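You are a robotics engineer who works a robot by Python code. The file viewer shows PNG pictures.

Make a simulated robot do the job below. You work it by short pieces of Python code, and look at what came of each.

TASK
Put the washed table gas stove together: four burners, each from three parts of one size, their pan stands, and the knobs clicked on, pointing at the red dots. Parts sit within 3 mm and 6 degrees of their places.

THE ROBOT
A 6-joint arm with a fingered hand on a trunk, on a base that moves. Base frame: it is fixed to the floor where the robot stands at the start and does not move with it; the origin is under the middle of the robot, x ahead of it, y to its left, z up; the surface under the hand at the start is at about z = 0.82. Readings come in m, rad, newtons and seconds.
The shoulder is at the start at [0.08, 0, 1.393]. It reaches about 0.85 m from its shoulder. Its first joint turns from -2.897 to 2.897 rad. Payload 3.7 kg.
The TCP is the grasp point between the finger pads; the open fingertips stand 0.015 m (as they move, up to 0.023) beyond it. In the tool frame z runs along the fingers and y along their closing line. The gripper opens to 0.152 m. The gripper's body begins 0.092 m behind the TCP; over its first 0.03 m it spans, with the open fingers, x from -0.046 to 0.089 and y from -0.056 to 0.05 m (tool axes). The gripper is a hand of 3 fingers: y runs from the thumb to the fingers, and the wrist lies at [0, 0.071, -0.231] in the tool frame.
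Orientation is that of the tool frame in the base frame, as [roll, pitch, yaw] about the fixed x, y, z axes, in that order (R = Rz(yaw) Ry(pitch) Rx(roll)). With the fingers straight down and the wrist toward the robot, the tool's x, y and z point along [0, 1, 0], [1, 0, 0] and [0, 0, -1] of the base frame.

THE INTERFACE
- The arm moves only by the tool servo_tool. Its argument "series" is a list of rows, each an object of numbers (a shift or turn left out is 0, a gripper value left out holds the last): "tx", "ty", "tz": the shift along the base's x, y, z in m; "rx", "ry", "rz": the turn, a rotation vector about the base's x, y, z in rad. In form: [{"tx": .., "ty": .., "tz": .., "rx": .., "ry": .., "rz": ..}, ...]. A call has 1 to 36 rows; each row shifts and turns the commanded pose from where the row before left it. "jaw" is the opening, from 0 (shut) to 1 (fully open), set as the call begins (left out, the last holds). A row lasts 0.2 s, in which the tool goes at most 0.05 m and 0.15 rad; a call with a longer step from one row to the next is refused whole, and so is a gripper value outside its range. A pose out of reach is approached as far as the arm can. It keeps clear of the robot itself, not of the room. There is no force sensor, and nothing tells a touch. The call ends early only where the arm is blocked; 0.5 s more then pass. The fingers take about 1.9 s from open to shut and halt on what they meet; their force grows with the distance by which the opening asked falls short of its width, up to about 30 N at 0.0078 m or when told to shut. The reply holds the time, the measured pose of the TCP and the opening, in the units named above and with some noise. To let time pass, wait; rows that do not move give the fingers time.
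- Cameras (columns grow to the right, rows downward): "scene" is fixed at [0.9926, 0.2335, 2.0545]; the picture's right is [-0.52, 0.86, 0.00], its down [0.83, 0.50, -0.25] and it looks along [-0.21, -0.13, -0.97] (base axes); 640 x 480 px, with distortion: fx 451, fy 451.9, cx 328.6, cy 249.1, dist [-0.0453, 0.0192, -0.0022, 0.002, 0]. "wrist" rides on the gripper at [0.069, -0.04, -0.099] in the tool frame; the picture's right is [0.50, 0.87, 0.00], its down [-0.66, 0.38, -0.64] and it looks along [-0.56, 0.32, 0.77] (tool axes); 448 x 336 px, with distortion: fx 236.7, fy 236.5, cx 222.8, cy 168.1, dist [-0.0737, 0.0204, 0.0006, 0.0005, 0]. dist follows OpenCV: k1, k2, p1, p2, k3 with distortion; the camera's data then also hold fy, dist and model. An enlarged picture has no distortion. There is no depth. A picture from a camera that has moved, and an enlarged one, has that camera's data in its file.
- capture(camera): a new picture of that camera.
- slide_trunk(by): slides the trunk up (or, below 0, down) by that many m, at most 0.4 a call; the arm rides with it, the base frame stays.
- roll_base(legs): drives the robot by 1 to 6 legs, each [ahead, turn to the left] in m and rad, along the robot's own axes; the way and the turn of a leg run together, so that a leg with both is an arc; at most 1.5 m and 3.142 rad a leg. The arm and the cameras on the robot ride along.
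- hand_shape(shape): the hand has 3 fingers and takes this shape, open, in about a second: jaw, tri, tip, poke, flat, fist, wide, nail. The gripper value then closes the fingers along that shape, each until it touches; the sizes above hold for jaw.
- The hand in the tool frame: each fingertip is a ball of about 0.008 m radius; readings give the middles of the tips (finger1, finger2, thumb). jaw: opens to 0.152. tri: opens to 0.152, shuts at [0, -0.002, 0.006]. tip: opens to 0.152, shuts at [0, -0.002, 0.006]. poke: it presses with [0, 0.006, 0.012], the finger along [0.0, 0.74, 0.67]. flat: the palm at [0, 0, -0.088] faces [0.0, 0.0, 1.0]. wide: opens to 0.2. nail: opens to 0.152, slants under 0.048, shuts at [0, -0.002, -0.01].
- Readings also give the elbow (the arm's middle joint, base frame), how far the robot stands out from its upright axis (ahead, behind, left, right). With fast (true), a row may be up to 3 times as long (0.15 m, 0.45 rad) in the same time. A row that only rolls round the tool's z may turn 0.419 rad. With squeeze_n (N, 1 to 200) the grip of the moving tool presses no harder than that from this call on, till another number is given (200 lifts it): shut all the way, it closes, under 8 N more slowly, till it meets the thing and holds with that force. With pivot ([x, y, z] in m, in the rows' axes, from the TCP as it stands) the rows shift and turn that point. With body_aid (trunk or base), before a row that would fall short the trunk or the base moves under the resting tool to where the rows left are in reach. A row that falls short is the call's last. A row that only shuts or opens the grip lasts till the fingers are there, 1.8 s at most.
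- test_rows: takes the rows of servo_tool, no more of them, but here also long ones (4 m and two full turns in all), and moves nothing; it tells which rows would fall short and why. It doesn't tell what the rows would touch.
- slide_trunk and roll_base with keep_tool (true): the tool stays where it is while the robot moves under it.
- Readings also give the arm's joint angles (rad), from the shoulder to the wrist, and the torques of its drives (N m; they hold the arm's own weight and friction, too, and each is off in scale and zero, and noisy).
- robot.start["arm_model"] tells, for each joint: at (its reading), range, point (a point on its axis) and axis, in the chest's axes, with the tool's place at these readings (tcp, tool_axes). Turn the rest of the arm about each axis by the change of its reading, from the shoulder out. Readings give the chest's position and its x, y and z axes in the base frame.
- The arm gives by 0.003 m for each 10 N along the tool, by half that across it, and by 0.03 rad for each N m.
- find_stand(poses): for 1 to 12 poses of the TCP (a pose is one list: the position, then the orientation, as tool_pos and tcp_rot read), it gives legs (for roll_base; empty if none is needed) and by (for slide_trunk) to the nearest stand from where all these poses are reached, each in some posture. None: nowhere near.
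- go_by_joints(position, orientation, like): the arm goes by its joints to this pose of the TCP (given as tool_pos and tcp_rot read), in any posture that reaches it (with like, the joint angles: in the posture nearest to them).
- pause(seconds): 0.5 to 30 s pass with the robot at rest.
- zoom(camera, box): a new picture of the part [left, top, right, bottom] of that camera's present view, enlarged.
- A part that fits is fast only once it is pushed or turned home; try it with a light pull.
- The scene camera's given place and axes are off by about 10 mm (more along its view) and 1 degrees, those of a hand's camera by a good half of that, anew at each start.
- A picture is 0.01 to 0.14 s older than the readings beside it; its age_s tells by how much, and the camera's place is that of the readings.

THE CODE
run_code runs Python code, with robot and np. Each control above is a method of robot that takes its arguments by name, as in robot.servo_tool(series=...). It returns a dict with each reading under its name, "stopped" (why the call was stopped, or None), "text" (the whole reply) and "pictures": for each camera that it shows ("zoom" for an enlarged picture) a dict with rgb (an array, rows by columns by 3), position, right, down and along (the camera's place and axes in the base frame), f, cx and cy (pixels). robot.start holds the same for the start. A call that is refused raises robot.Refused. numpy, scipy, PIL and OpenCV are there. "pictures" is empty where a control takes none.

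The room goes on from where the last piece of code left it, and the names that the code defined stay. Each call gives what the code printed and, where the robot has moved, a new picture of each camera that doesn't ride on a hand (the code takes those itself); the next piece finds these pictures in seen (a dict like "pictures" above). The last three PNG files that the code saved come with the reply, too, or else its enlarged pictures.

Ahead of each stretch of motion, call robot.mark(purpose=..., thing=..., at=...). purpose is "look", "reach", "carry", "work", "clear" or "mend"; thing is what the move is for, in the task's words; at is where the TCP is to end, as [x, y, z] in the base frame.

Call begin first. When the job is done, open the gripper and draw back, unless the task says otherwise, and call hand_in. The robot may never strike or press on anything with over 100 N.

Request:
begin()

```text
The code runs in /workdir/runs/start0.
t: 0.0
tool_pos: [0.4705, 0.3717, 1.0288]
tcp_rot: [-3.141, 0.001, 1.57]
finger_gap: 0.1519
shape: jaw
fingertips: [[0.0729, 0.0413, 0.0065], [-0.0731, 0.0423, 0.0056], [0.0008, -0.0839, 0.006]]
joint angles: [-0.679, 1.251, 0.0, 0.223, 0.463, -2.011, 0.763]
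joint torques: [0.37, 22.21, 0.68, 4.64, 0.52, -0.18, 0.05]
elbow: [0.3417, 0.208, 1.3204]
trunk travel left (down, up): [-0.753, 0.087]
robot x, y, heading: [0.0021, -0.0002, 0.003]
stands out: [0.603, 0.268, 0.468, 0.304]
chest position: [0.0007, -0.0011, 1.3921]
chest axes: [[1.0, 0.0, 0.0], [0.0, 1.0, -0.0001], [0.0, 0.0001, 1.0]]
at 0 s; pictures: scene
```

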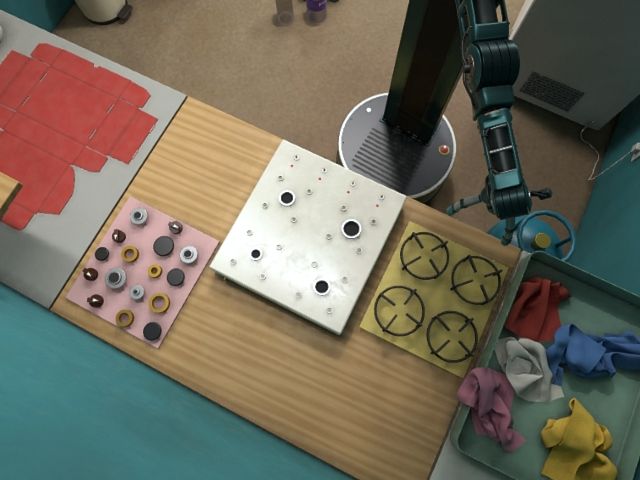

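```python
from PIL import Image
import cv2, json
print({k:v for k,v in robot.start.items() if k not in('pictures','text')})
def save(p,name,s=1):
    im=Image.fromarray(p['rgb'])
    if s!=1: im=im.resize((int(im.width*s),int(im.height*s)),Image.LANCZOS)
    im.save(name)
Z={}
for n,b in dict(pink=[55,185,235,360],stove=[200,130,415,345],yel=[350,210,520,380]).items():
    r=robot.zoom(camera='scene',box=b); p=r['pictures']['zoom']; Z[n]=p; print(p['rgb'].shape,{k:v for k,v in p.items() if k!='rgb'})
    save(p,n+'.png')
```

```text
{'stopped': None, 't': 0.0, 'tool_pos': [0.4705, 0.3717, 1.0288], 'tcp_rot': [-3.141, 0.001, 1.57], 'finger_gap': 0.1519, 'shape': 'jaw', 'fingertips': [[0.0729, 0.0413, 0.0065], [-0.0731, 0.0423, 0.0056], [0.0008, -0.0839, 0.006]], 'joint angles': [-0.679, 1.251, 0.0, 0.223, 0.463, -2.011, 0.763], 'joint torques': [0.37, 22.21, 0.68, 4.64, 0.52, -0.18, 0.05], 'elbow': [0.3417, 0.208, 1.3204], 'trunk travel left (down, up)': [-0.753, 0.087], 'robot x, y, heading': [0.0021, -0.0002, 0.003], 'stands out': [0.603, 0.268, 0.468, 0.304], 'chest position': [0.0007, -0.0011, 1.3921], 'chest axes': [[1.0, 0.0, 0.0], [0.0, 1.0, -0.0001], [0.0, 0.0001, 1.0]], 'arm_model': {'at': [-0.67893, 1.25158, 0.0, 0.22427, 0.46234, -2.0101, 0.76253], 'range': [[-2.86234, 2.86234], [-1.15192, 2.16421], [0.0, 0.0], [0.03491, 2.56563], [-2.86234, 2.86234], [-2.00713, 0.95993], [-3.00197, 3.00197]], 'point': [[0.0799, -0.0002, 0.0983], [0.0799, -0.0002, 0.0001], [0.1556, 0.0609, -0.0321], [0.3407, 0.2102, -0.0737], [0.403, 0.2605, -0.1165], [0.5408, 0.3718, -0.1334], [0.4959, 0.3718, -0.187]], 'axis': [[0.0, 0.0001, -1.0], [0.628, -0.7782, -0.0001], [0.0, 0.0, 0.0], [0.628, -0.7782, -0.0001], [0.7747, 0.6252, -0.0947], [0.5292, -0.723, -0.4441], [-0.6427, 0.0002, -0.7661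]], 'slides': [False, False, False, False, False, False, False], 'tcp': [0.4702, 0.3718, -0.364], 'tool_axes': [[0.0001, 1.0, 0.0002], [1.0, -0.0001, 0.0001], [0.0001, 0.0002, -1.0]]}}
(480, 640, 3) {'position': array([0.9926, 0.2335, 2.0545]), 'right': array([-0.5155,  0.8569,  0.    ]), 'down': array([ 0.8295,  0.499 , -0.2506]), 'along': array([-0.2148, -0.1292, -0.9681]), 'f': 1216.2, 'cx': 823.7, 'cy': 174.2, 'age_s': 0.071}
(480, 640, 3) {'position': array([0.9926, 0.2335, 2.0545]), 'right': array([-0.5155,  0.8569,  0.    ]), 'down': array([ 0.8295,  0.499 , -0.2506]), 'along': array([-0.2148, -0.1292, -0.9681]), 'f': 1001.8, 'cx': 367.7, 'cy': 265.3, 'age_s': 0.071}
(480, 640, 3) {'position': array([0.9926, 0.2335, 2.0545]), 'right': array([-0.5155,  0.8569,  0.    ]), 'down': array([ 0.8295,  0.499 , -0.2506]), 'along': array([-0.2148, -0.1292, -0.9681]), 'f': 1263.8, 'cx': 19.3, 'cy': 109.3, 'age_s': 0.071}
at 0 s; pictures: pink.png, stove.png, yel.png
```

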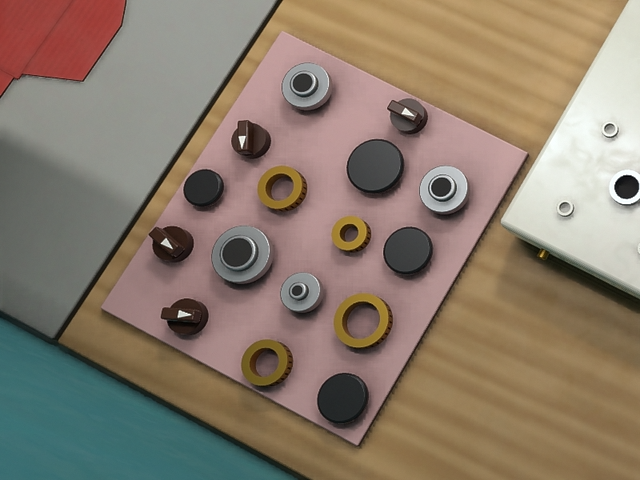

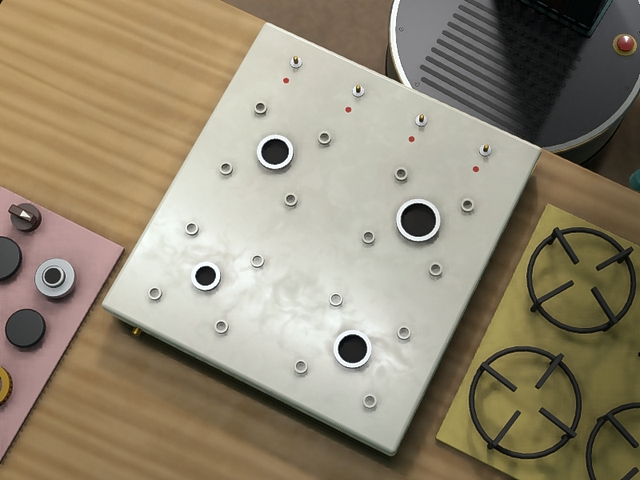

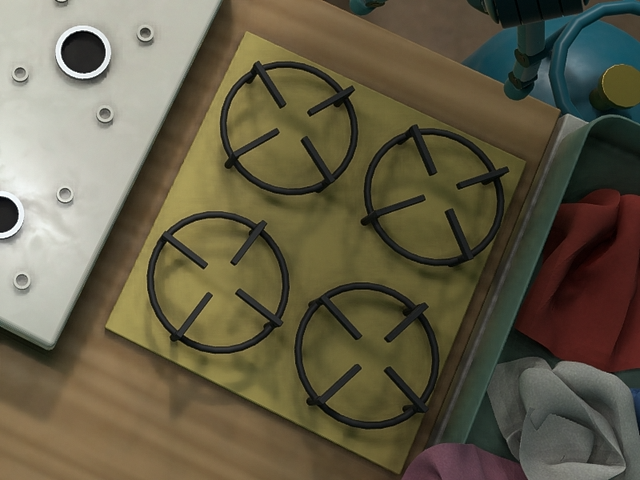

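```python
for n,b in dict(pink1=[105,195,205,270],pink2=[75,240,175,315],pink3=[85,275,185,350]).items():
    r=robot.zoom(camera='scene',box=b); p=r['pictures']['zoom']; Z[n]=p
    save(p,n+'.png',1.5)
```

```text
at 0 s; pictures: pink1.png, pink2.png, pink3.png
```

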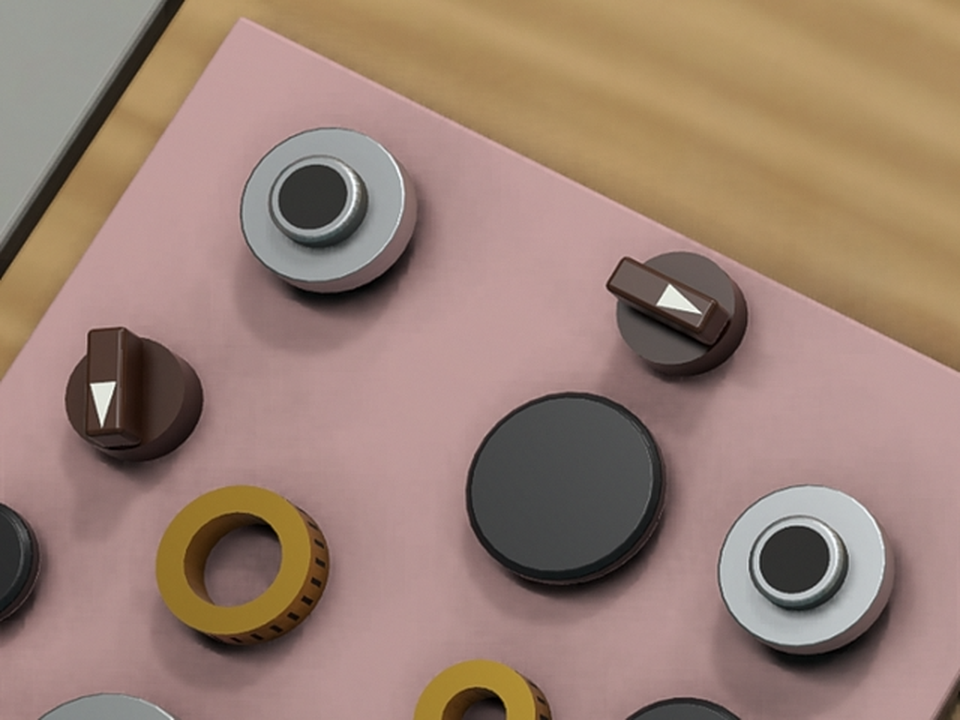

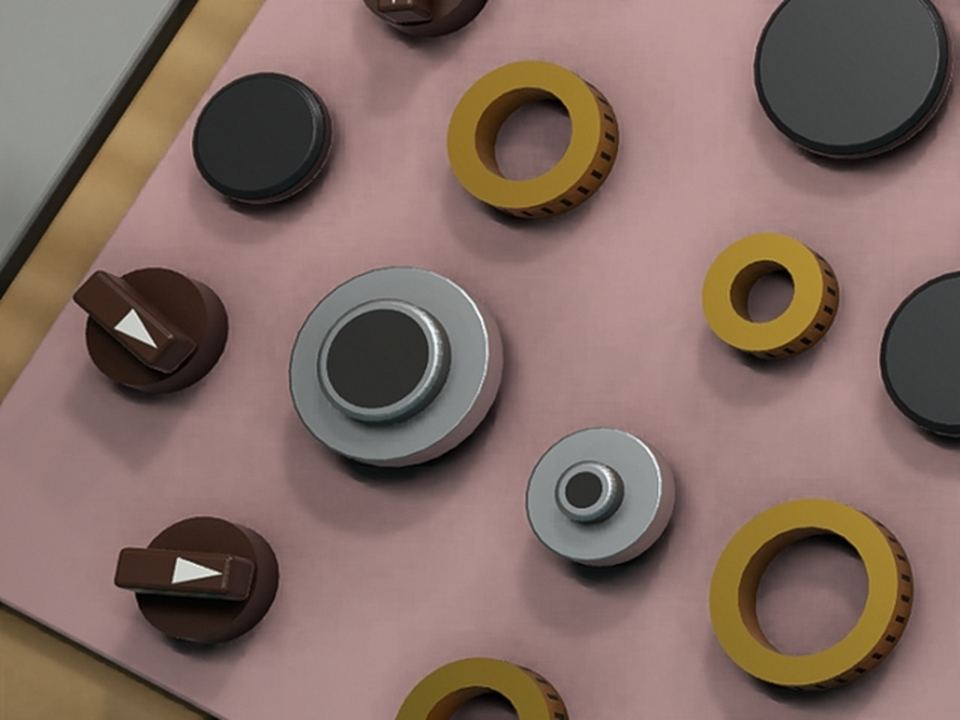

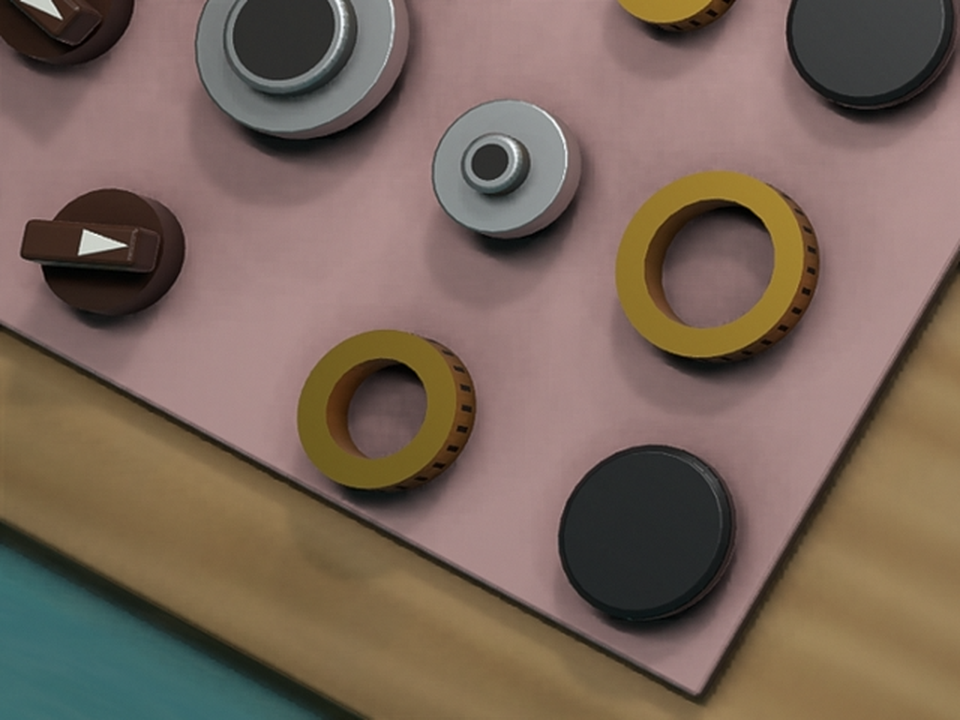

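```python
for n,b in dict(st1=[250,145,350,220],st2=[310,175,410,250]).items():
    r=robot.zoom(camera='scene',box=b); p=r['pictures']['zoom']; Z[n]=p
    save(p,n+'.png',1.5)
r=robot.capture(camera='wrist'); p=r['pictures']['wrist']; W0=p; print({k:v for k,v in p.items() if k!='rgb'}); save(p,'w.png',2)
print(r['text'])
```

```text
{'position': array([0.4315, 0.4404, 1.1284]), 'right': array([0.8658, 0.5005, 0.    ]), 'down': array([ 0.3826, -0.6616,  0.6449]), 'along': array([ 0.3228, -0.5583, -0.7642]), 'f': 236.7, 'cx': 222.8, 'cy': 168.1, 'fy': 236.5, 'dist': array([-0.0737,  0.0204,  0.0006,  0.0005,  0.    ]), 'model': 'radial', 'age_s': 0.025}
taken
at 0 s; pictures: st1.png, st2.png, w.png
```

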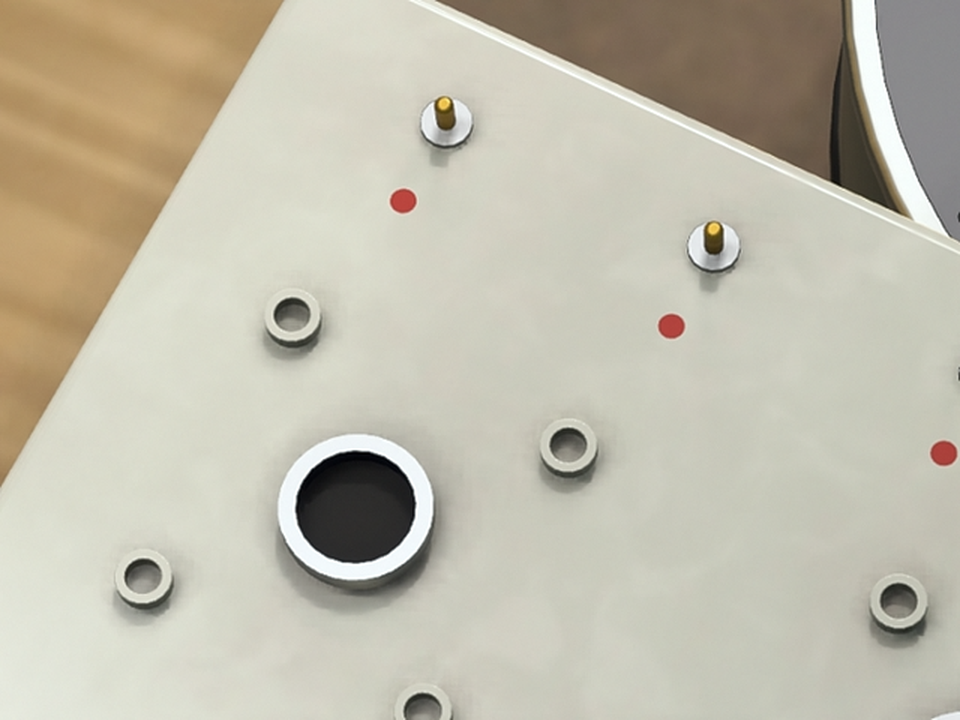

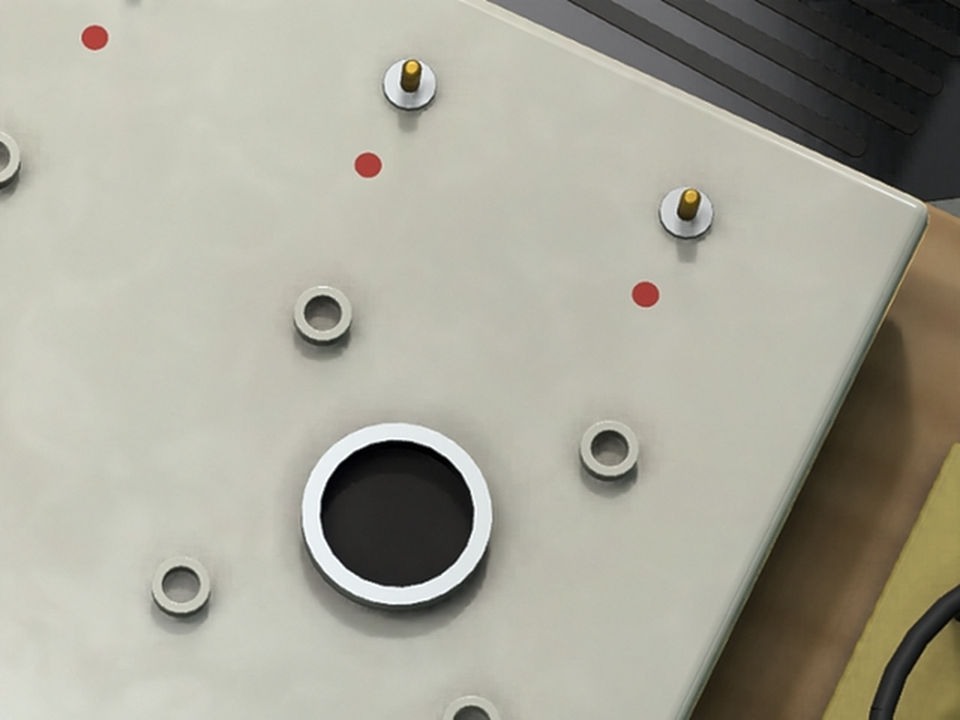

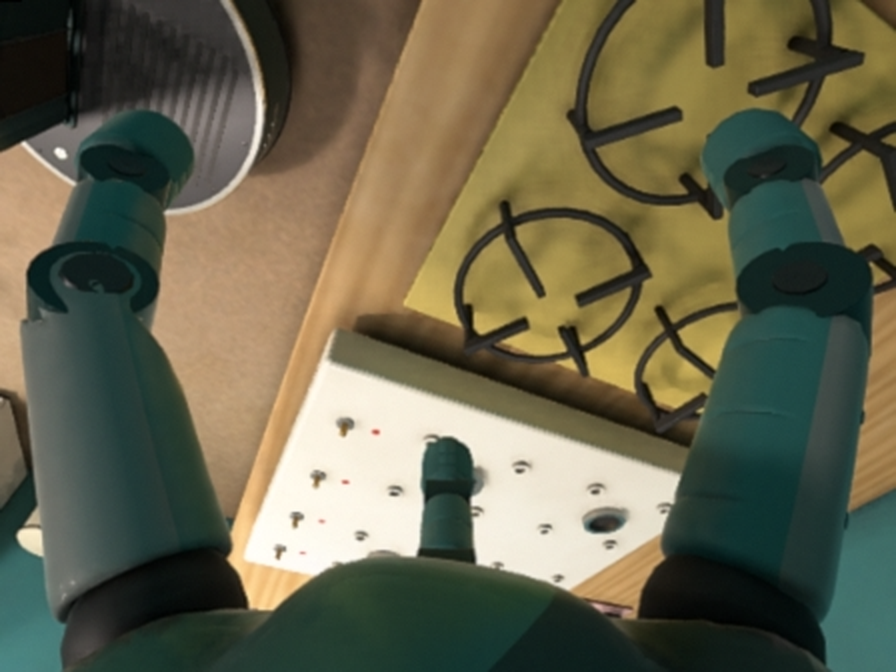

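```python
for n,b in dict(w1=[215,85,345,200],w2=[120,150,290,300],w3=[270,0,448,130]).items():
    r=robot.zoom(camera='wrist',box=b); p=r['pictures']['zoom']; Z[n]=p; print(p['rgb'].shape,p['f'])
    save(p,n+'.png',2 if p['rgb'].shape[1]<500 else 1.5)
```

```text
(333, 448, 3) 667.1
(333, 448, 3) 508.6
(333, 448, 3) 548.3
at 0 s; pictures: w1.png, w2.png, w3.png
```

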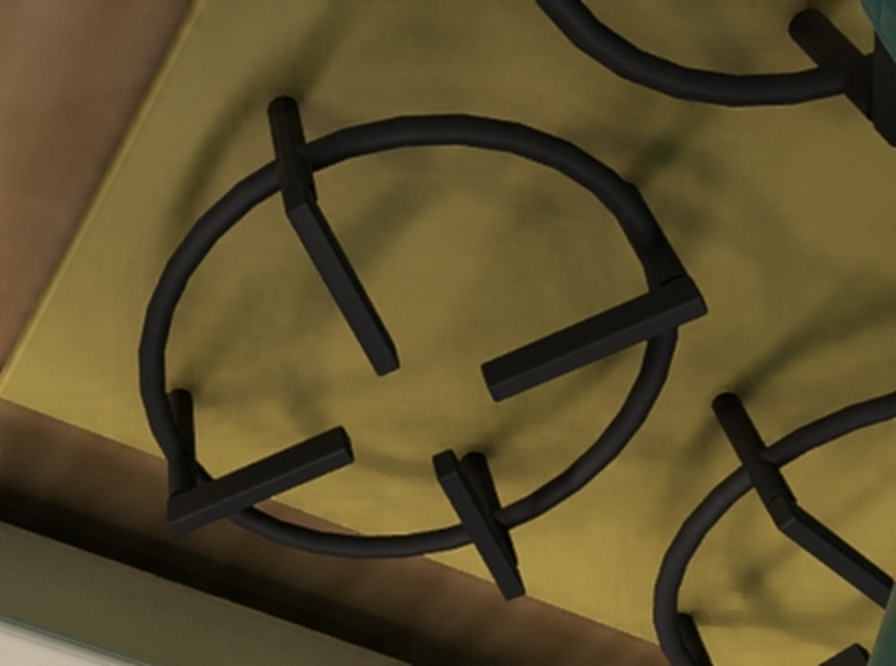

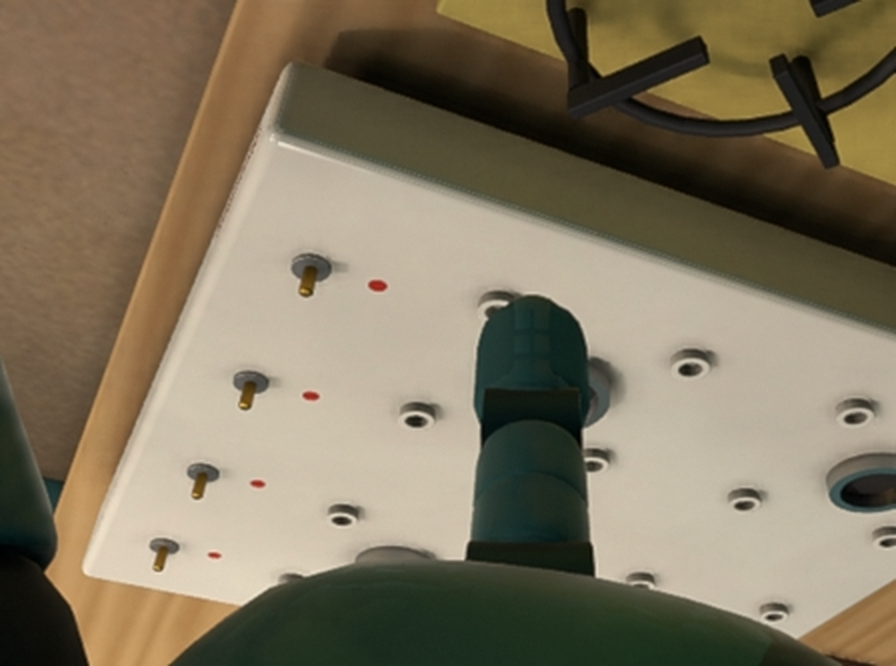

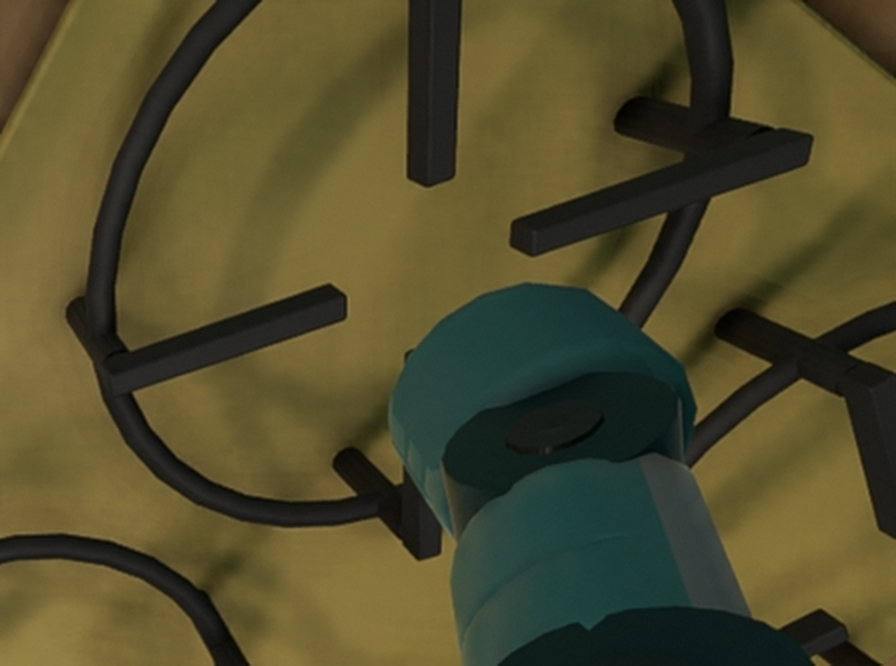

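```python
from scipy.spatial.transform import Rotation as Rot
from scipy.optimize import least_squares
np.set_printoptions(precision=4,suppress=True,linewidth=160)
def ray(p,u,v):
    fy=p.get('fy',p['f'])
    if 'dist' in p and p['dist'] is not None:
        K=np.array([[p['f'],0,p['cx']],[0,fy,p['cy']],[0,0,1.]])
        x,y=cv2.undistortPoints(np.array([[[u,v]]],float),K,np.array(p['dist'],float))[0,0]
    else: x,y=(u-p['cx'])/p['f'],(v-p['cy'])/fy
    d=np.array(p['right'])*x+np.array(p['down'])*y+np.array(p['along'])
    return np.array(p['position'],float),d/np.linalg.norm(d)
def onz(p,u,v,z):
    o,d=ray(p,u,v); return o+d*(z-o[2])/d[2]
def tri(rays):
    A=np.zeros((3,3));b=np.zeros(3)
    for o,d in rays:
        M=np.eye(3)-np.outer(d,d);A+=M;b+=M@o
    x=np.linalg.solve(A,b)
    return x,[np.linalg.norm(np.cross(x-o,d)) for o,d in rays]
def uv(u,v,s): return (u+.5)/s-.5,(v+.5)/s-.5
# red dots
sd=[('st1',403,201),('st1',671,326),('st2',368,165),('st2',645,294)]
wd=[(214,555),(258,484),(311,396),(377,286)]
for (n,u,v),w in zip(sd,wd):
    print(tri([ray(Z[n],*uv(u,v,1.5)),ray(Z['w2'],*uv(*w,2))]))
# spindle tips
sd=[('st1',444,103),('st1',713,228),('st2',411,66),('st2',690,195)]
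wd=[(159,568),(198,495),(245,405),(306,291)]
for (n,u,v),w in zip(sd,wd):
    print('tip',tri([ray(Z[n],*uv(u,v,1.5)),ray(Z['w2'],*uv(*w,2))]))
print('cloth corner',tri([ray(Z['yel'],247,32),ray(W0,*uv(405,304,2))]))
# stand 1 bar inner ends
for s,w in [((283,105),(343,443)),((277,131),(446,462)),((304,140),(494,385)),((310,112),(389,368))]:
    print('bar',tri([ray(Z['yel'],*s),ray(Z['w1'],*uv(*w,2))]))
```

```text
(array([ 0.5682, -0.1448,  0.8619]), [np.float64(0.003070420237780647), np.float64(0.0030704202377804333)])
(array([ 0.5614, -0.0548,  0.863 ]), [np.float64(0.0033040290318473394), np.float64(0.0033040290318474613)])
(array([0.5544, 0.0349, 0.8637]), [np.float64(0.003686758330519797), np.float64(0.00368675833051993)])
(array([0.5473, 0.1241, 0.8642]), [np.float64(0.004116132387518417), np.float64(0.0041161323875182594)])
tip (array([ 0.5402, -0.1467,  0.8749]), [np.float64(0.0024152979164470414), np.float64(0.002415297916446782)])
tip (array([ 0.5332, -0.0571,  0.8755]), [np.float64(0.002809678687290726), np.float64(0.0028096786872908886)])
tip (array([0.5259, 0.0324, 0.8761]), [np.float64(0.003323625625533656), np.float64(0.0033236256255336706)])
tip (array([0.519 , 0.1219, 0.8766]), [np.float64(0.0036098258714000156), np.float64(0.0036098258713999276)])
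cloth corner (array([0.5211, 0.224 , 0.8091]), [np.float64(0.003731215560802477), np.float64(0.0037312155608024847)])
bar (array([0.5893, 0.2894, 0.8618]), [np.float64(0.003856612180270685), np.float64(0.003856612180270448)])
bar (array([0.6158, 0.2971, 0.8616]), [np.float64(0.0032999234630457113), np.float64(0.0032999234630456667)])
bar (array([0.6103, 0.3231, 0.8621]), [np.float64(0.003912826255684555), np.float64(0.003912826255684728)])
bar (array([0.5833, 0.3152, 0.8647]), [np.float64(0.0036175355128870313), np.float64(0.0036175355128873184)])
at 0 s; pictures: none, as the robot has not moved
```

```python
P=Z['pink']
pp=dict(bM1=(306,86),bM2=(443,189),bL=(240,254),bS=(300,292),cM1=(280,187),cS=(349,233),cL=(361,320),cM2=(265,362),
 kL=(374,165),kS=(202,187),kM1=(407,249),kM2=(342,397),n1=(407,115),n2=(250,139),n3=(172,243),n4=(186,316))
for k,v in pp.items(): print(k,onz(P,*v,0.825))
for v in [(283,32),(528,153),(360,444),(103,310)]: print('pink',onz(P,*v,0.81))
S=Z['stove']
for k,v in dict(M1=(275,152),L=(418,220),S=(206,276),M2=(352,349)).items(): print(k,onz(S,*v,0.868))
for v in [(266,22),(541,150),(395,455),(103,307)]: print('stove',onz(S,*v,0.862))
for v in [(260,107),(324,137),(290,200),(226,168)]: print('sock',onz(S,*v,0.868))
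Y=Z['yel']
for v in [(289,128),(434,196),(218,282),(367,355)]: print('stand',onz(Y,*v,0.84))
sc=robot.start['pictures']['scene']
for v in [(186,96),(522,249),(52,308),(428,479)]: print('table',onz(sc,*v,0.81))
AM=robot.start['arm_model']
J=[0,1,3,4,5,6]
q0=np.array(AM['at']);PT=np.array(AM['point']);AX=np.array(AM['axis']);RG=np.array(AM['range'])
T0=np.array(AM['tcp']);R0=np.array(AM['tool_axes']).T
def fk(q,pts=False):
    R=np.eye(3);t=np.zeros(3);L=[]
    for j in J:
        L.append(R@PT[j]+t)
        Rj=Rot.from_rotvec(AX[j]/np.linalg.norm(AX[j])*(q[j]-q0[j])).as_matrix()
        t=R@(PT[j]-Rj@PT[j])+t;R=R@Rj
    if pts: return R@T0+t,R@R0,L
    return R@T0+t,R@R0
print(fk(np.zeros(7),True))
```

```text
bM1 [ 0.9207 -0.4527  0.825 ]
bM2 [ 0.9377 -0.262   0.825 ]
bL [ 1.1013 -0.4005  0.825 ]
bS [ 1.101  -0.3238  0.825 ]
cM1 [ 1.0235 -0.4087  0.825 ]
cS [ 1.0259 -0.3178  0.825 ]
cL [ 1.0921 -0.2535  0.825 ]
cM2 [ 1.1759 -0.3109  0.825 ]
kL [ 0.9538 -0.3389  0.825 ]
kS [ 1.0654 -0.4783  0.825 ]
kM1 [ 1.0087 -0.2567  0.825 ]
kM2 [ 1.164  -0.2238  0.825 ]
n1 [ 0.8916 -0.3415  0.825 ]
n2 [ 0.9982 -0.4675  0.825 ]
n3 [ 1.1282 -0.4676  0.825 ]
n4 [ 1.1802 -0.408   0.825 ]
pink [ 0.8831 -0.5201  0.81  ]
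pink [ 0.8584 -0.2136  0.81  ]
pink [ 1.1941 -0.1862  0.81  ]
pink [ 1.2216 -0.4927  0.81  ]
M1 [ 0.6632 -0.101   0.868 ]
L [0.6476 0.0987 0.868 ]
S [ 0.8426 -0.0869  0.868 ]
M2 [0.8277 0.1124 0.868 ]
stove [ 0.5142 -0.21    0.862 ]
stove [0.4855 0.1847 0.862 ]
stove [0.9083 0.2202 0.862 ]
stove [ 0.9389 -0.1746  0.862 ]
sock [ 0.6214 -0.1501  0.868 ]
sock [ 0.6142 -0.0587  0.868 ]
sock [ 0.7073 -0.051   0.868 ]
sock [ 0.7129 -0.1422  0.868 ]
stand [0.602  0.3098 0.84  ]
stand [0.5895 0.463  0.84  ]
stand [0.7715 0.3228 0.84  ]
stand [0.7593 0.4766 0.84  ]
table [ 0.5227 -0.5748  0.81  ]
table [0.4311 0.5423 0.81  ]
table [ 1.2642 -0.5103  0.81  ]
table [1.1046 0.5958 0.81  ]
(array([ 0.174 , -0.0002, -0.825 ]), array([[-0.    ,  0.766 ,  0.6429],
       [ 1.    , -0.0001,  0.0002],
       [ 0.0002,  0.6429, -0.766 ]]), [array([ 0.0799, -0.0002,  0.0983]), array([ 0.0799, -0.0002,  0.0001]), array([ 0.115 , -0.0002, -0.3412]), array([ 0.0799, -0.0002, -0.425 ]), array([ 0.0799, -0.0001, -0.6029]), array([ 0.0799, -0.0002, -0.6728])])
at 0 s; pictures: none, as the robot has not moved
```

```python
def Rdown(yaw): return Rot.from_euler('xyz',[np.pi,0,yaw]).as_matrix()
for name,ps in dict(far=[[1.18,-0.408,0.84]],near=[[0.92,-0.45,0.84]],st=[[0.83,0.11,0.9]],both=[[1.18,-0.408,0.84],[0.83,0.11,0.9]]).items():
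    for yaw in (np.pi/2,-np.pi/2):
        try:
            r=robot.find_stand(poses=[p+[np.pi,0,yaw] for p in ps]); print(name,yaw,r['text'])
        except Exception as e: print(name,yaw,e)
r=robot.zoom(camera='scene',box=[300,0,640,255]); save(r['pictures']['zoom'],'a.png',1.5)
r=robot.zoom(camera='scene',box=[0,0,340,255]); save(r['pictures']['zoom'],'b.png',1.5)
r=robot.zoom(camera='wrist',box=[0,0,448,336]); save(r['pictures']['zoom'],'c.png',2)
```

```text
far 1.5707963267948966 legs: None
by: None
far -1.5707963267948966 legs: None
by: None
near 1.5707963267948966 legs: None
by: None
near -1.5707963267948966 legs: [[0.0, -0.541], [0.4373, 0.0], [0.0, 0.541]]
by: -0.2
st 1.5707963267948966 legs: None
by: None
st -1.5707963267948966 legs: [[0.3, 0.0]]
by: 0.0
both 1.5707963267948966 legs: None
by: None
both -1.5707963267948966 legs: None
by: None
at 0 s; pictures: scene, a.png, b.png, c.png
```

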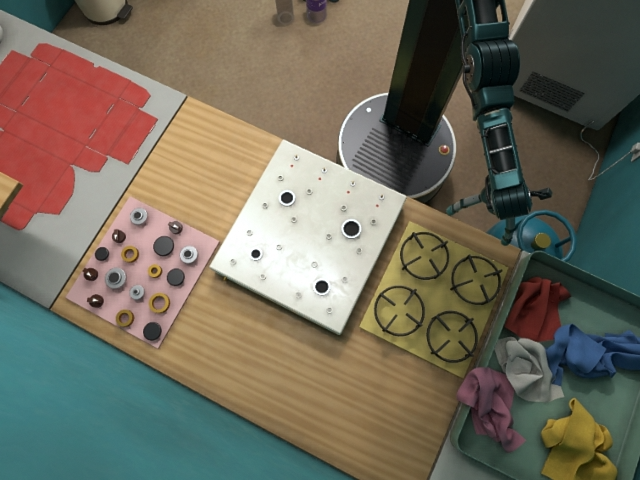

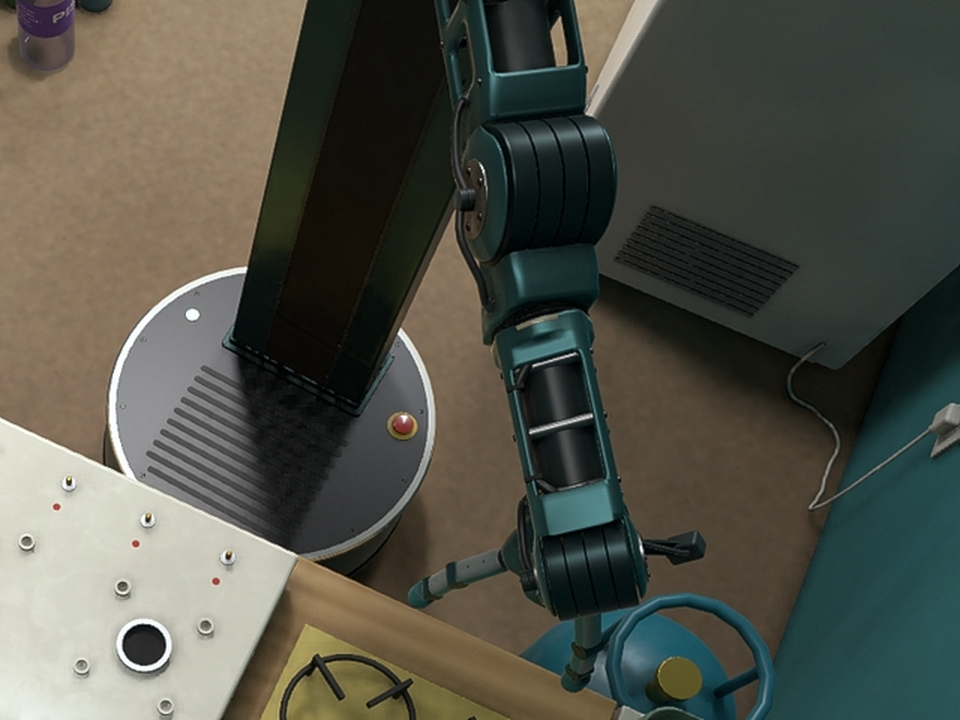

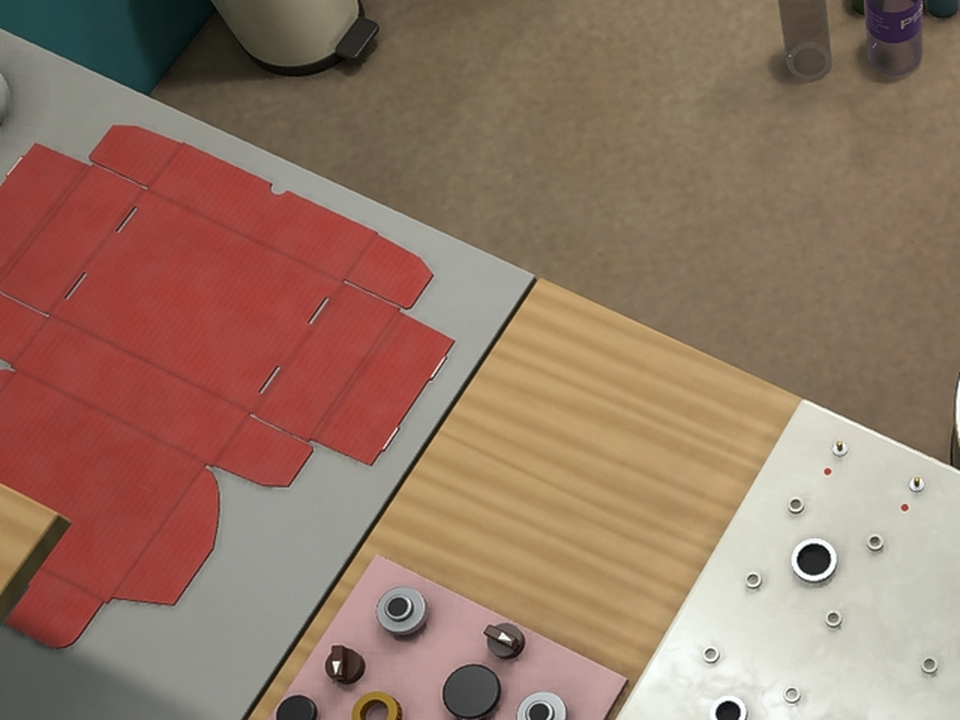

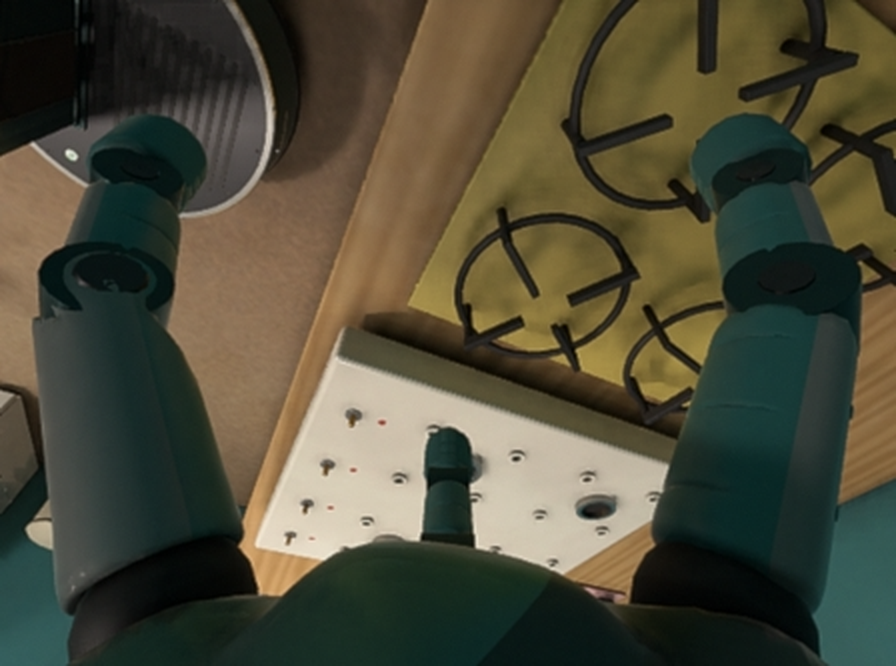

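```python
def stand_of(r):
    if r.get('legs') is None: return None
    x=y=h=0
    for a,t in r['legs']:
        if abs(t)<1e-9: x+=a*np.cos(h);y+=a*np.sin(h)
        else:
            x+=a/t*(np.sin(h+t)-np.sin(h)); y+=-a/t*(np.cos(h+t)-np.cos(h)); h+=t
    return np.round([x,y,h,r['by']],3)
for y in (0,-0.25,-0.45):
  for x in (0.9,1.0,1.05,1.1,1.15,1.2):
    r=robot.find_stand(poses=[[x,y,0.9,np.pi,0,-np.pi/2]]); print(x,y,stand_of(r))
for z in (0.2,0.25,0.3):
    print(z,[onz(sc,*v,z) for v in [(339,143),(457,148),(398,94),(383,121),(428,144),(440,126)]])
```

```text
0.9 0 [ 0.3   -0.075  0.    -0.1  ]
1.0 0 [ 0.45  -0.075  0.     0.   ]
1.05 0 [ 0.45  -0.075  0.    -0.1  ]
1.1 0 [ 0.45  -0.075  0.    -0.1  ]
1.15 0 [ 0.45  -0.075  0.    -0.2  ]
1.2 0 None
0.9 -0.25 [ 0.375 -0.15   0.     0.   ]
1.0 -0.25 [ 0.45 -0.15  0.    0.  ]
1.05 -0.25 [ 0.45 -0.15  0.   -0.1 ]
1.1 -0.25 [ 0.45 -0.15  0.   -0.2 ]
1.15 -0.25 [ 0.45 -0.15  0.   -0.2 ]
1.2 -0.25 None
0.9 -0.45 [ 0.375 -0.225  0.    -0.1  ]
1.0 -0.45 [ 0.45  -0.225  0.    -0.1  ]
1.05 -0.45 [ 0.45  -0.225  0.    -0.2  ]
1.1 -0.45 [ 0.45  -0.225  0.    -0.2  ]
1.15 -0.45 None
1.2 -0.45 None
0.2 [array([ 0.1328, -0.229 ,  0.2   ]), array([-0.1217,  0.2406,  0.2   ]), array([-0.2268, -0.1216,  0.2   ]), array([-0.0672, -0.1127,  0.2   ]), array([-0.0712,  0.1188,  0.2   ]), array([-0.1803,  0.1237,  0.2   ])]
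0.25 [array([ 0.1559, -0.2166,  0.25  ]), array([-0.0917,  0.2404,  0.25  ]), array([-0.194, -0.112,  0.25 ]), array([-0.0386, -0.1034,  0.25  ]), array([-0.0425,  0.1219,  0.25  ]), array([-0.1486,  0.1266,  0.25  ])]
0.3 [array([ 0.1791, -0.2041,  0.3   ]), array([-0.0616,  0.2402,  0.3   ]), array([-0.1611, -0.1024,  0.3   ]), array([-0.01 , -0.094,  0.3  ]), array([-0.0138,  0.125 ,  0.3   ]), array([-0.117 ,  0.1296,  0.3   ])]
at 0 s; pictures: scene
```

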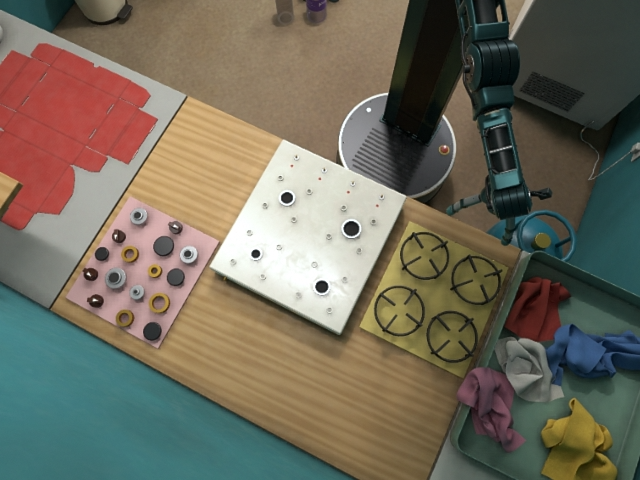

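```python
for i in range(3):
    r=robot.capture(camera='wrist'); p=r['pictures']['wrist']; print(p['position'],p['right'],p['along'],list(r.keys()))
Tz,Rz_,Lz=fk(np.zeros(7),True)
SH=Lz[1]; WR=Lz[4]; WT=Rz_.T@(WR-Tz); print('wrist in tool',WT)
a1=Lz[2]-SH; a2=WR-Lz[2]; l1=np.linalg.norm(a1);l2=np.linalg.norm(a2); o1=np.arctan2(a1[0],-a1[2]); o2=np.arctan2(a2[0],-a2[2]); print(l1,l2,o1,o2)
def Rax(a,t): return Rot.from_rotvec(np.array(a,float)*t).as_matrix()
# zero-pose axes
def axes_at(q):
    R=np.eye(3);A={}
    for j in J:
        A[j]=R@AX[j]/np.linalg.norm(AX[j]); R=R@Rax(AX[j]/np.linalg.norm(AX[j]),q[j]-q0[j])
    return A
print(axes_at(np.zeros(7)))
```

```text
[0.4315 0.4404 1.1284] [0.8658 0.5005 0.    ] [ 0.3228 -0.5583 -0.7642] ['stopped', 'text', 'taken', 'pictures']
[0.4315 0.4404 1.1284] [0.8658 0.5005 0.    ] [ 0.3228 -0.5583 -0.7642] ['stopped', 'text', 'taken', 'pictures']
[0.4315 0.4404 1.1284] [0.8658 0.5005 0.    ] [ 0.3228 -0.5583 -0.7642] ['stopped', 'text', 'taken', 'pictures']
wrist in tool [ 0.0001  0.0706 -0.2306]
0.3431198624387694 0.2640464747834973 0.10237448763233384 -0.1332891030343803
{0: array([ 0.    ,  0.0001, -1.    ]), 1: array([ 0.0001, -1.    , -0.0001]), 3: array([ 0.0001, -1.    , -0.0001]), 4: array([ 0.    ,  0.0001, -1.    ]), 5: array([ 0.0001, -1.    , -0.0001]), 6: array([ 0.0001,  0.0002, -1.    ])}
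at 0 s; pictures: none, as the robot has not moved
```

```python
def wrap(a): return (a+np.pi)%(2*np.pi)-np.pi
def ik(p,R,base=(0,0,0),zs=1.393,flip=False):
    Rb=Rax([0,0,1],base[2])
    pl=Rb.T@(np.array(p)-np.array([base[0],base[1],zs])); Rl=Rb.T@R
    w=pl+Rl@WT-SH
    az=np.arctan2(w[1],w[0]); h=np.hypot(w[0],w[1]); d=np.hypot(h,w[2])
    c=(d*d-l1*l1-l2*l2)/(2*l1*l2)
    if abs(c)>1: return None
    e=np.arccos(c); ph=np.arctan2(h,-w[2]); t1=ph-np.arctan2(l2*np.sin(e),l1+l2*np.cos(e))
    q2=t1-o1; q4=e+o1-o2
    R3=Rax([0,0,1],az)@Rax([0,-1,0],q2+q4)
    M=R3.T@Rl@Rz_.T
    a,b,c_=Rot.from_matrix(M).as_euler('ZYZ')  # b>=0 -> q6=-b
    q=np.array([-az,q2,0,q4,-a,-b,-c_])
    if flip: q[4]=wrap(q[4]+np.pi);q[5]=-q[5];q[6]=wrap(q[6]+np.pi)
    el=np.array([base[0],base[1],zs])+Rb@(SH+Rax([0,0,1],az)@np.array([l1*np.sin(t1),0,-l1*np.cos(t1)]))
    mg=min(min(q[j]-RG[j][0],RG[j][1]-q[j]) for j in J)
    return q,mg,el,d
print(ik([0.4702,0.3718,1.029],Rdown(np.pi/2)))
parts={k:onz(P,*v,0.825)[:2] for k,v in pp.items()}
burn=dict(M1=(0.663,-0.101),L=(0.648,0.099),S=(0.843,-0.087),M2=(0.828,0.112))
def yawrange(p,base,zs):
    ok=[];els=[]
    for yd in range(-270,90,5):
        s=ik(p,Rdown(np.radians(yd)),base,zs)
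        if s and s[1]>0.03 and s[3]<0.6: ok.append(yd);els.append(s[2])
    if not ok: return None
    els=np.array(els)
    return (ok[0],ok[-1],len(ok),'elbow z',round(els[:,2].min(),2),round(els[:,2].max(),2),'x',round(els[:,0].min(),2),round(els[:,0].max(),2))
for base in [(0.48,-0.22,0)]:
  for zs in (1.48,1.39,1.3,1.25,1.2):
    print('==',base,zs)
    for k in ('bM1','bM2','bL','kS','cM2','kM2','n3','n4'): print(k,yawrange([*parts[k],0.835],base,zs))
    for k,v in burn.items(): print(k,yawrange([*v,0.89],base,zs),yawrange([*v,0.96],base,zs))
```

```text
None
== (0.48, -0.22, 0) 1.48
bM1 (-210, -35, 34, 'elbow z', np.float64(1.16), np.float64(1.21), 'x', np.float64(0.65), np.float64(0.75))
bM2 (-230, 35, 52, 'elbow z', np.float64(1.14), np.float64(1.21), 'x', np.float64(0.62), np.float64(0.77))
bL None
kS None
cM2 None
kM2 None
n3 None
n4 None
M1 (-140, 60, 40, 'elbow z', np.float64(1.15), np.float64(1.18), 'x', np.float64(0.42), np.float64(0.53)) (-120, 40, 31, 'elbow z', np.float64(1.15), np.float64(1.19), 'x', np.float64(0.42), np.float64(0.53))
L (-270, 85, 44, 'elbow z', np.float64(1.14), np.float64(1.15), 'x', np.float64(0.56), np.float64(0.61)) (-105, 75, 34, 'elbow z', np.float64(1.14), np.float64(1.15), 'x', np.float64(0.56), np.float64(0.6))
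S (-175, 50, 43, 'elbow z', np.float64(1.14), np.float64(1.15), 'x', np.float64(0.54), np.float64(0.64)) (-155, 25, 34, 'elbow z', np.float64(1.14), np.float64(1.14), 'x', np.float64(0.55), np.float64(0.62))
M2 (-270, 85, 52, 'elbow z', np.float64(1.15), np.float64(1.24), 'x', np.float64(0.62), np.float64(0.73)) (-145, 70, 41, 'elbow z', np.float64(1.15), np.float64(1.19), 'x', np.float64(0.62), np.float64(0.7))
== (0.48, -0.22, 0) 1.39
bM1 (-255, 10, 52, 'elbow z', np.float64(1.06), np.float64(1.13), 'x', np.float64(0.64), np.float64(0.76))
bM2 (-205, 15, 42, 'elbow z', np.float64(1.05), np.float64(1.08), 'x', np.float64(0.61), np.float64(0.7))
bL (-125, -90, 6, 'elbow z', np.float64(1.16), np.float64(1.17), 'x', np.float64(0.8), np.float64(0.81))
kS (-140, -95, 8, 'elbow z', np.float64(1.15), np.float64(1.16), 'x', np.float64(0.78), np.float64(0.8))
cM2 None
kM2 None
n3 None
n4 None
M1 (-115, 35, 29, 'elbow z', np.float64(1.06), np.float64(1.1), 'x', np.float64(0.42), np.float64(0.53)) None
L (-100, 70, 32, 'elbow z', np.float64(1.05), np.float64(1.06), 'x', np.float64(0.56), np.float64(0.6)) (-80, 50, 23, 'elbow z', np.float64(1.05), np.float64(1.06), 'x', np.float64(0.56), np.float64(0.6))
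S (-150, 20, 32, 'elbow z', np.float64(1.05), np.float64(1.05), 'x', np.float64(0.55), np.float64(0.62)) (-130, 0, 23, 'elbow z', np.float64(1.05), np.float64(1.05), 'x', np.float64(0.58), np.float64(0.62))
M2 (-140, 60, 38, 'elbow z', np.float64(1.06), np.float64(1.1), 'x', np.float64(0.62), np.float64(0.69)) (-120, 40, 29, 'elbow z', np.float64(1.07), np.float64(1.1), 'x', np.float64(0.63), np.float64(0.69))
== (0.48, -0.22, 0) 1.3
bM1 (-215, -30, 34, 'elbow z', np.float64(0.98), np.float64(1.01), 'x', np.float64(0.65), np.float64(0.72))
bM2 (-180, -15, 30, 'elbow z', np.float64(0.96), np.float64(0.98), 'x', np.float64(0.63), np.float64(0.69))
bL (-175, -40, 25, 'elbow z', np.float64(1.05), np.float64(1.12), 'x', np.float64(0.78), np.float64(0.84))
kS (-190, -45, 27, 'elbow z', np.float64(1.05), np.float64(1.12), 'x', np.float64(0.77), np.float64(0.83))
cM2 None
kM2 (-130, -50, 14, 'elbow z', np.float64(1.09), np.float64(1.12), 'x', np.float64(0.83), np.float64(0.85))
n3 (-125, -100, 4, 'elbow z', np.float64(1.12), np.float64(1.12), 'x', np.float64(0.82), np.float64(0.83))
n4 None
M1 None None
L (-75, 45, 20, 'elbow z', np.float64(0.96), np.float64(0.97), 'x', np.float64(0.57), np.float64(0.6)) None
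S (-125, -5, 20, 'elbow z', np.float64(0.96), np.float64(0.96), 'x', np.float64(0.59), np.float64(0.63)) None
M2 (-115, 35, 27, 'elbow z', np.float64(0.98), np.float64(1.01), 'x', np.float64(0.64), np.float64(0.69)) (-90, 15, 17, 'elbow z', np.float64(1.0), np.float64(1.02), 'x', np.float64(0.66), np.float64(0.7))
== (0.48, -0.22, 0) 1.25
bM1 (-200, -45, 28, 'elbow z', np.float64(0.93), np.float64(0.96), 'x', np.float64(0.67), np.float64(0.72))
bM2 (-165, -25, 25, 'elbow z', np.float64(0.92), np.float64(0.93), 'x', np.float64(0.65), np.float64(0.69))
bL (-195, -25, 31, 'elbow z', np.float64(1.01), np.float64(1.1), 'x', np.float64(0.79), np.float64(0.86))
kS (-205, -30, 32, 'elbow z', np.float64(1.01), np.float64(1.1), 'x', np.float64(0.77), np.float64(0.85))
cM2 (-135, -60, 13, 'elbow z', np.float64(1.06), np.float64(1.1), 'x', np.float64(0.84), np.float64(0.86))
kM2 (-145, -35, 20, 'elbow z', np.float64(1.04), np.float64(1.09), 'x', np.float64(0.83), np.float64(0.86))
n3 (-155, -70, 15, 'elbow z', np.float64(1.06), np.float64(1.1), 'x', np.float64(0.82), np.float64(0.85))
n4 None
M1 None None
L (-50, 20, 10, 'elbow z', np.float64(0.92), np.float64(0.92), 'x', np.float64(0.57), np.float64(0.6)) None
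S (-95, -35, 8, 'elbow z', np.float64(0.92), np.float64(0.92), 'x', np.float64(0.63), np.float64(0.64)) None
M2 (-100, 20, 20, 'elbow z', np.float64(0.95), np.float64(0.96), 'x', np.float64(0.65), np.float64(0.7)) None
== (0.48, -0.22, 0) 1.2
bM1 (-185, -60, 22, 'elbow z', np.float64(0.9), np.float64(0.91), 'x', np.float64(0.69), np.float64(0.73))
bM2 (-150, -45, 17, 'elbow z', np.float64(0.88), np.float64(0.89), 'x', np.float64(0.68), np.float64(0.71))
bL (-205, -15, 35, 'elbow z', np.float64(0.97), np.float64(1.07), 'x', np.float64(0.8), np.float64(0.87))
kS (-215, -20, 36, 'elbow z', np.float64(0.97), np.float64(1.07), 'x', np.float64(0.78), np.float64(0.86))
cM2 (-150, -45, 19, 'elbow z', np.float64(1.02), np.float64(1.07), 'x', np.float64(0.85), np.float64(0.88))
kM2 (-160, -20, 26, 'elbow z', np.float64(1.0), np.float64(1.08), 'x', np.float64(0.84), np.float64(0.88))
n3 (-170, -60, 20, 'elbow z', np.float64(1.02), np.float64(1.08), 'x', np.float64(0.82), np.float64(0.86))
n4 (-130, -85, 7, 'elbow z', np.float64(1.06), np.float64(1.08), 'x', np.float64(0.86), np.float64(0.87))
M1 None None
L None None
S None None
M2 (-75, 0, 10, 'elbow z', np.float64(0.92), np.float64(0.92), 'x', np.float64(0.67), np.float64(0.7)) None
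at 0 s; pictures: none, as the robot has not moved
```

```python
print('wall',[onz(sc,*v,0) for v in [(575,205),(612,130)]],'gas',onz(sc,541,240,0.5),'bottles',onz(sc,284,22,0),onz(sc,316,22,0),'fridge',onz(sc,515,97,0),onz(sc,596,130,0),'bin',onz(sc,100,15,0))
def fs(x,y,z,yaw):
    r=robot.find_stand(poses=[[x,y,z,np.pi,0,np.radians(yaw)]]); print((x,y,z,yaw),stand_of(r))
for y in (-0.9,-1.0,-1.1,-1.2,-1.3,-1.5): fs(0.05,y,0.9,-150)
for y in (0.9,1.0,1.1,1.2,1.3): fs(0.3,y,0.9,30)
for a in [(1.18,-0.408,0.84,-80),(1.18,-0.408,0.84,-130),(1.176,-0.31,0.84,-75),(1.128,-0.468,0.84,-85),(1.0,-0.7,0.9,-110),(0.9,-0.8,0.9,-120),(0.95,-0.85,0.9,-120)]: fs(*a)
```

```text
wall [array([-0.2703,  0.874 ,  0.    ]), array([-0.7473,  0.8785,  0.    ])] gas [0.2251 0.6645 0.5   ] bottles [-0.4318 -0.9093  0.    ] [-0.5212 -0.7589  0.    ] fridge [-0.6598  0.3693  0.    ] [-0.7039  0.8073  0.    ] bin [ 0.0469 -1.8198  0.    ]
(0.05, -0.9, 0.9, -150) [-0.   -0.45  0.    0.  ]
(0.05, -1.0, 0.9, -150) [-0.075 -0.525  0.     0.   ]
(0.05, -1.1, 0.9, -150) [-0.  -0.6  0.  -0.1]
(0.05, -1.2, 0.9, -150) [-0.   -0.75  0.    0.  ]
(0.05, -1.3, 0.9, -150) [-0.075 -0.825  0.     0.   ]
(0.05, -1.5, 0.9, -150) [-0.   -1.05  0.    0.  ]
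(0.3, 0.9, 0.9, 30) [-0.226  0.6    0.    -0.1  ]
(0.3, 1.0, 0.9, 30) None
(0.3, 1.1, 0.9, 30) None
(0.3, 1.2, 0.9, 30) None
(0.3, 1.3, 0.9, 30) None
(1.18, -0.408, 0.84, -80) None
(1.18, -0.408, 0.84, -130) None
(1.176, -0.31, 0.84, -75) None
(1.128, -0.468, 0.84, -85) None
(1.0, -0.7, 0.9, -110) None
(0.9, -0.8, 0.9, -120) [ 0.224 -0.675  0.    -0.2  ]
(0.95, -0.85, 0.9, -120) None
at 0 s; pictures: scene
```

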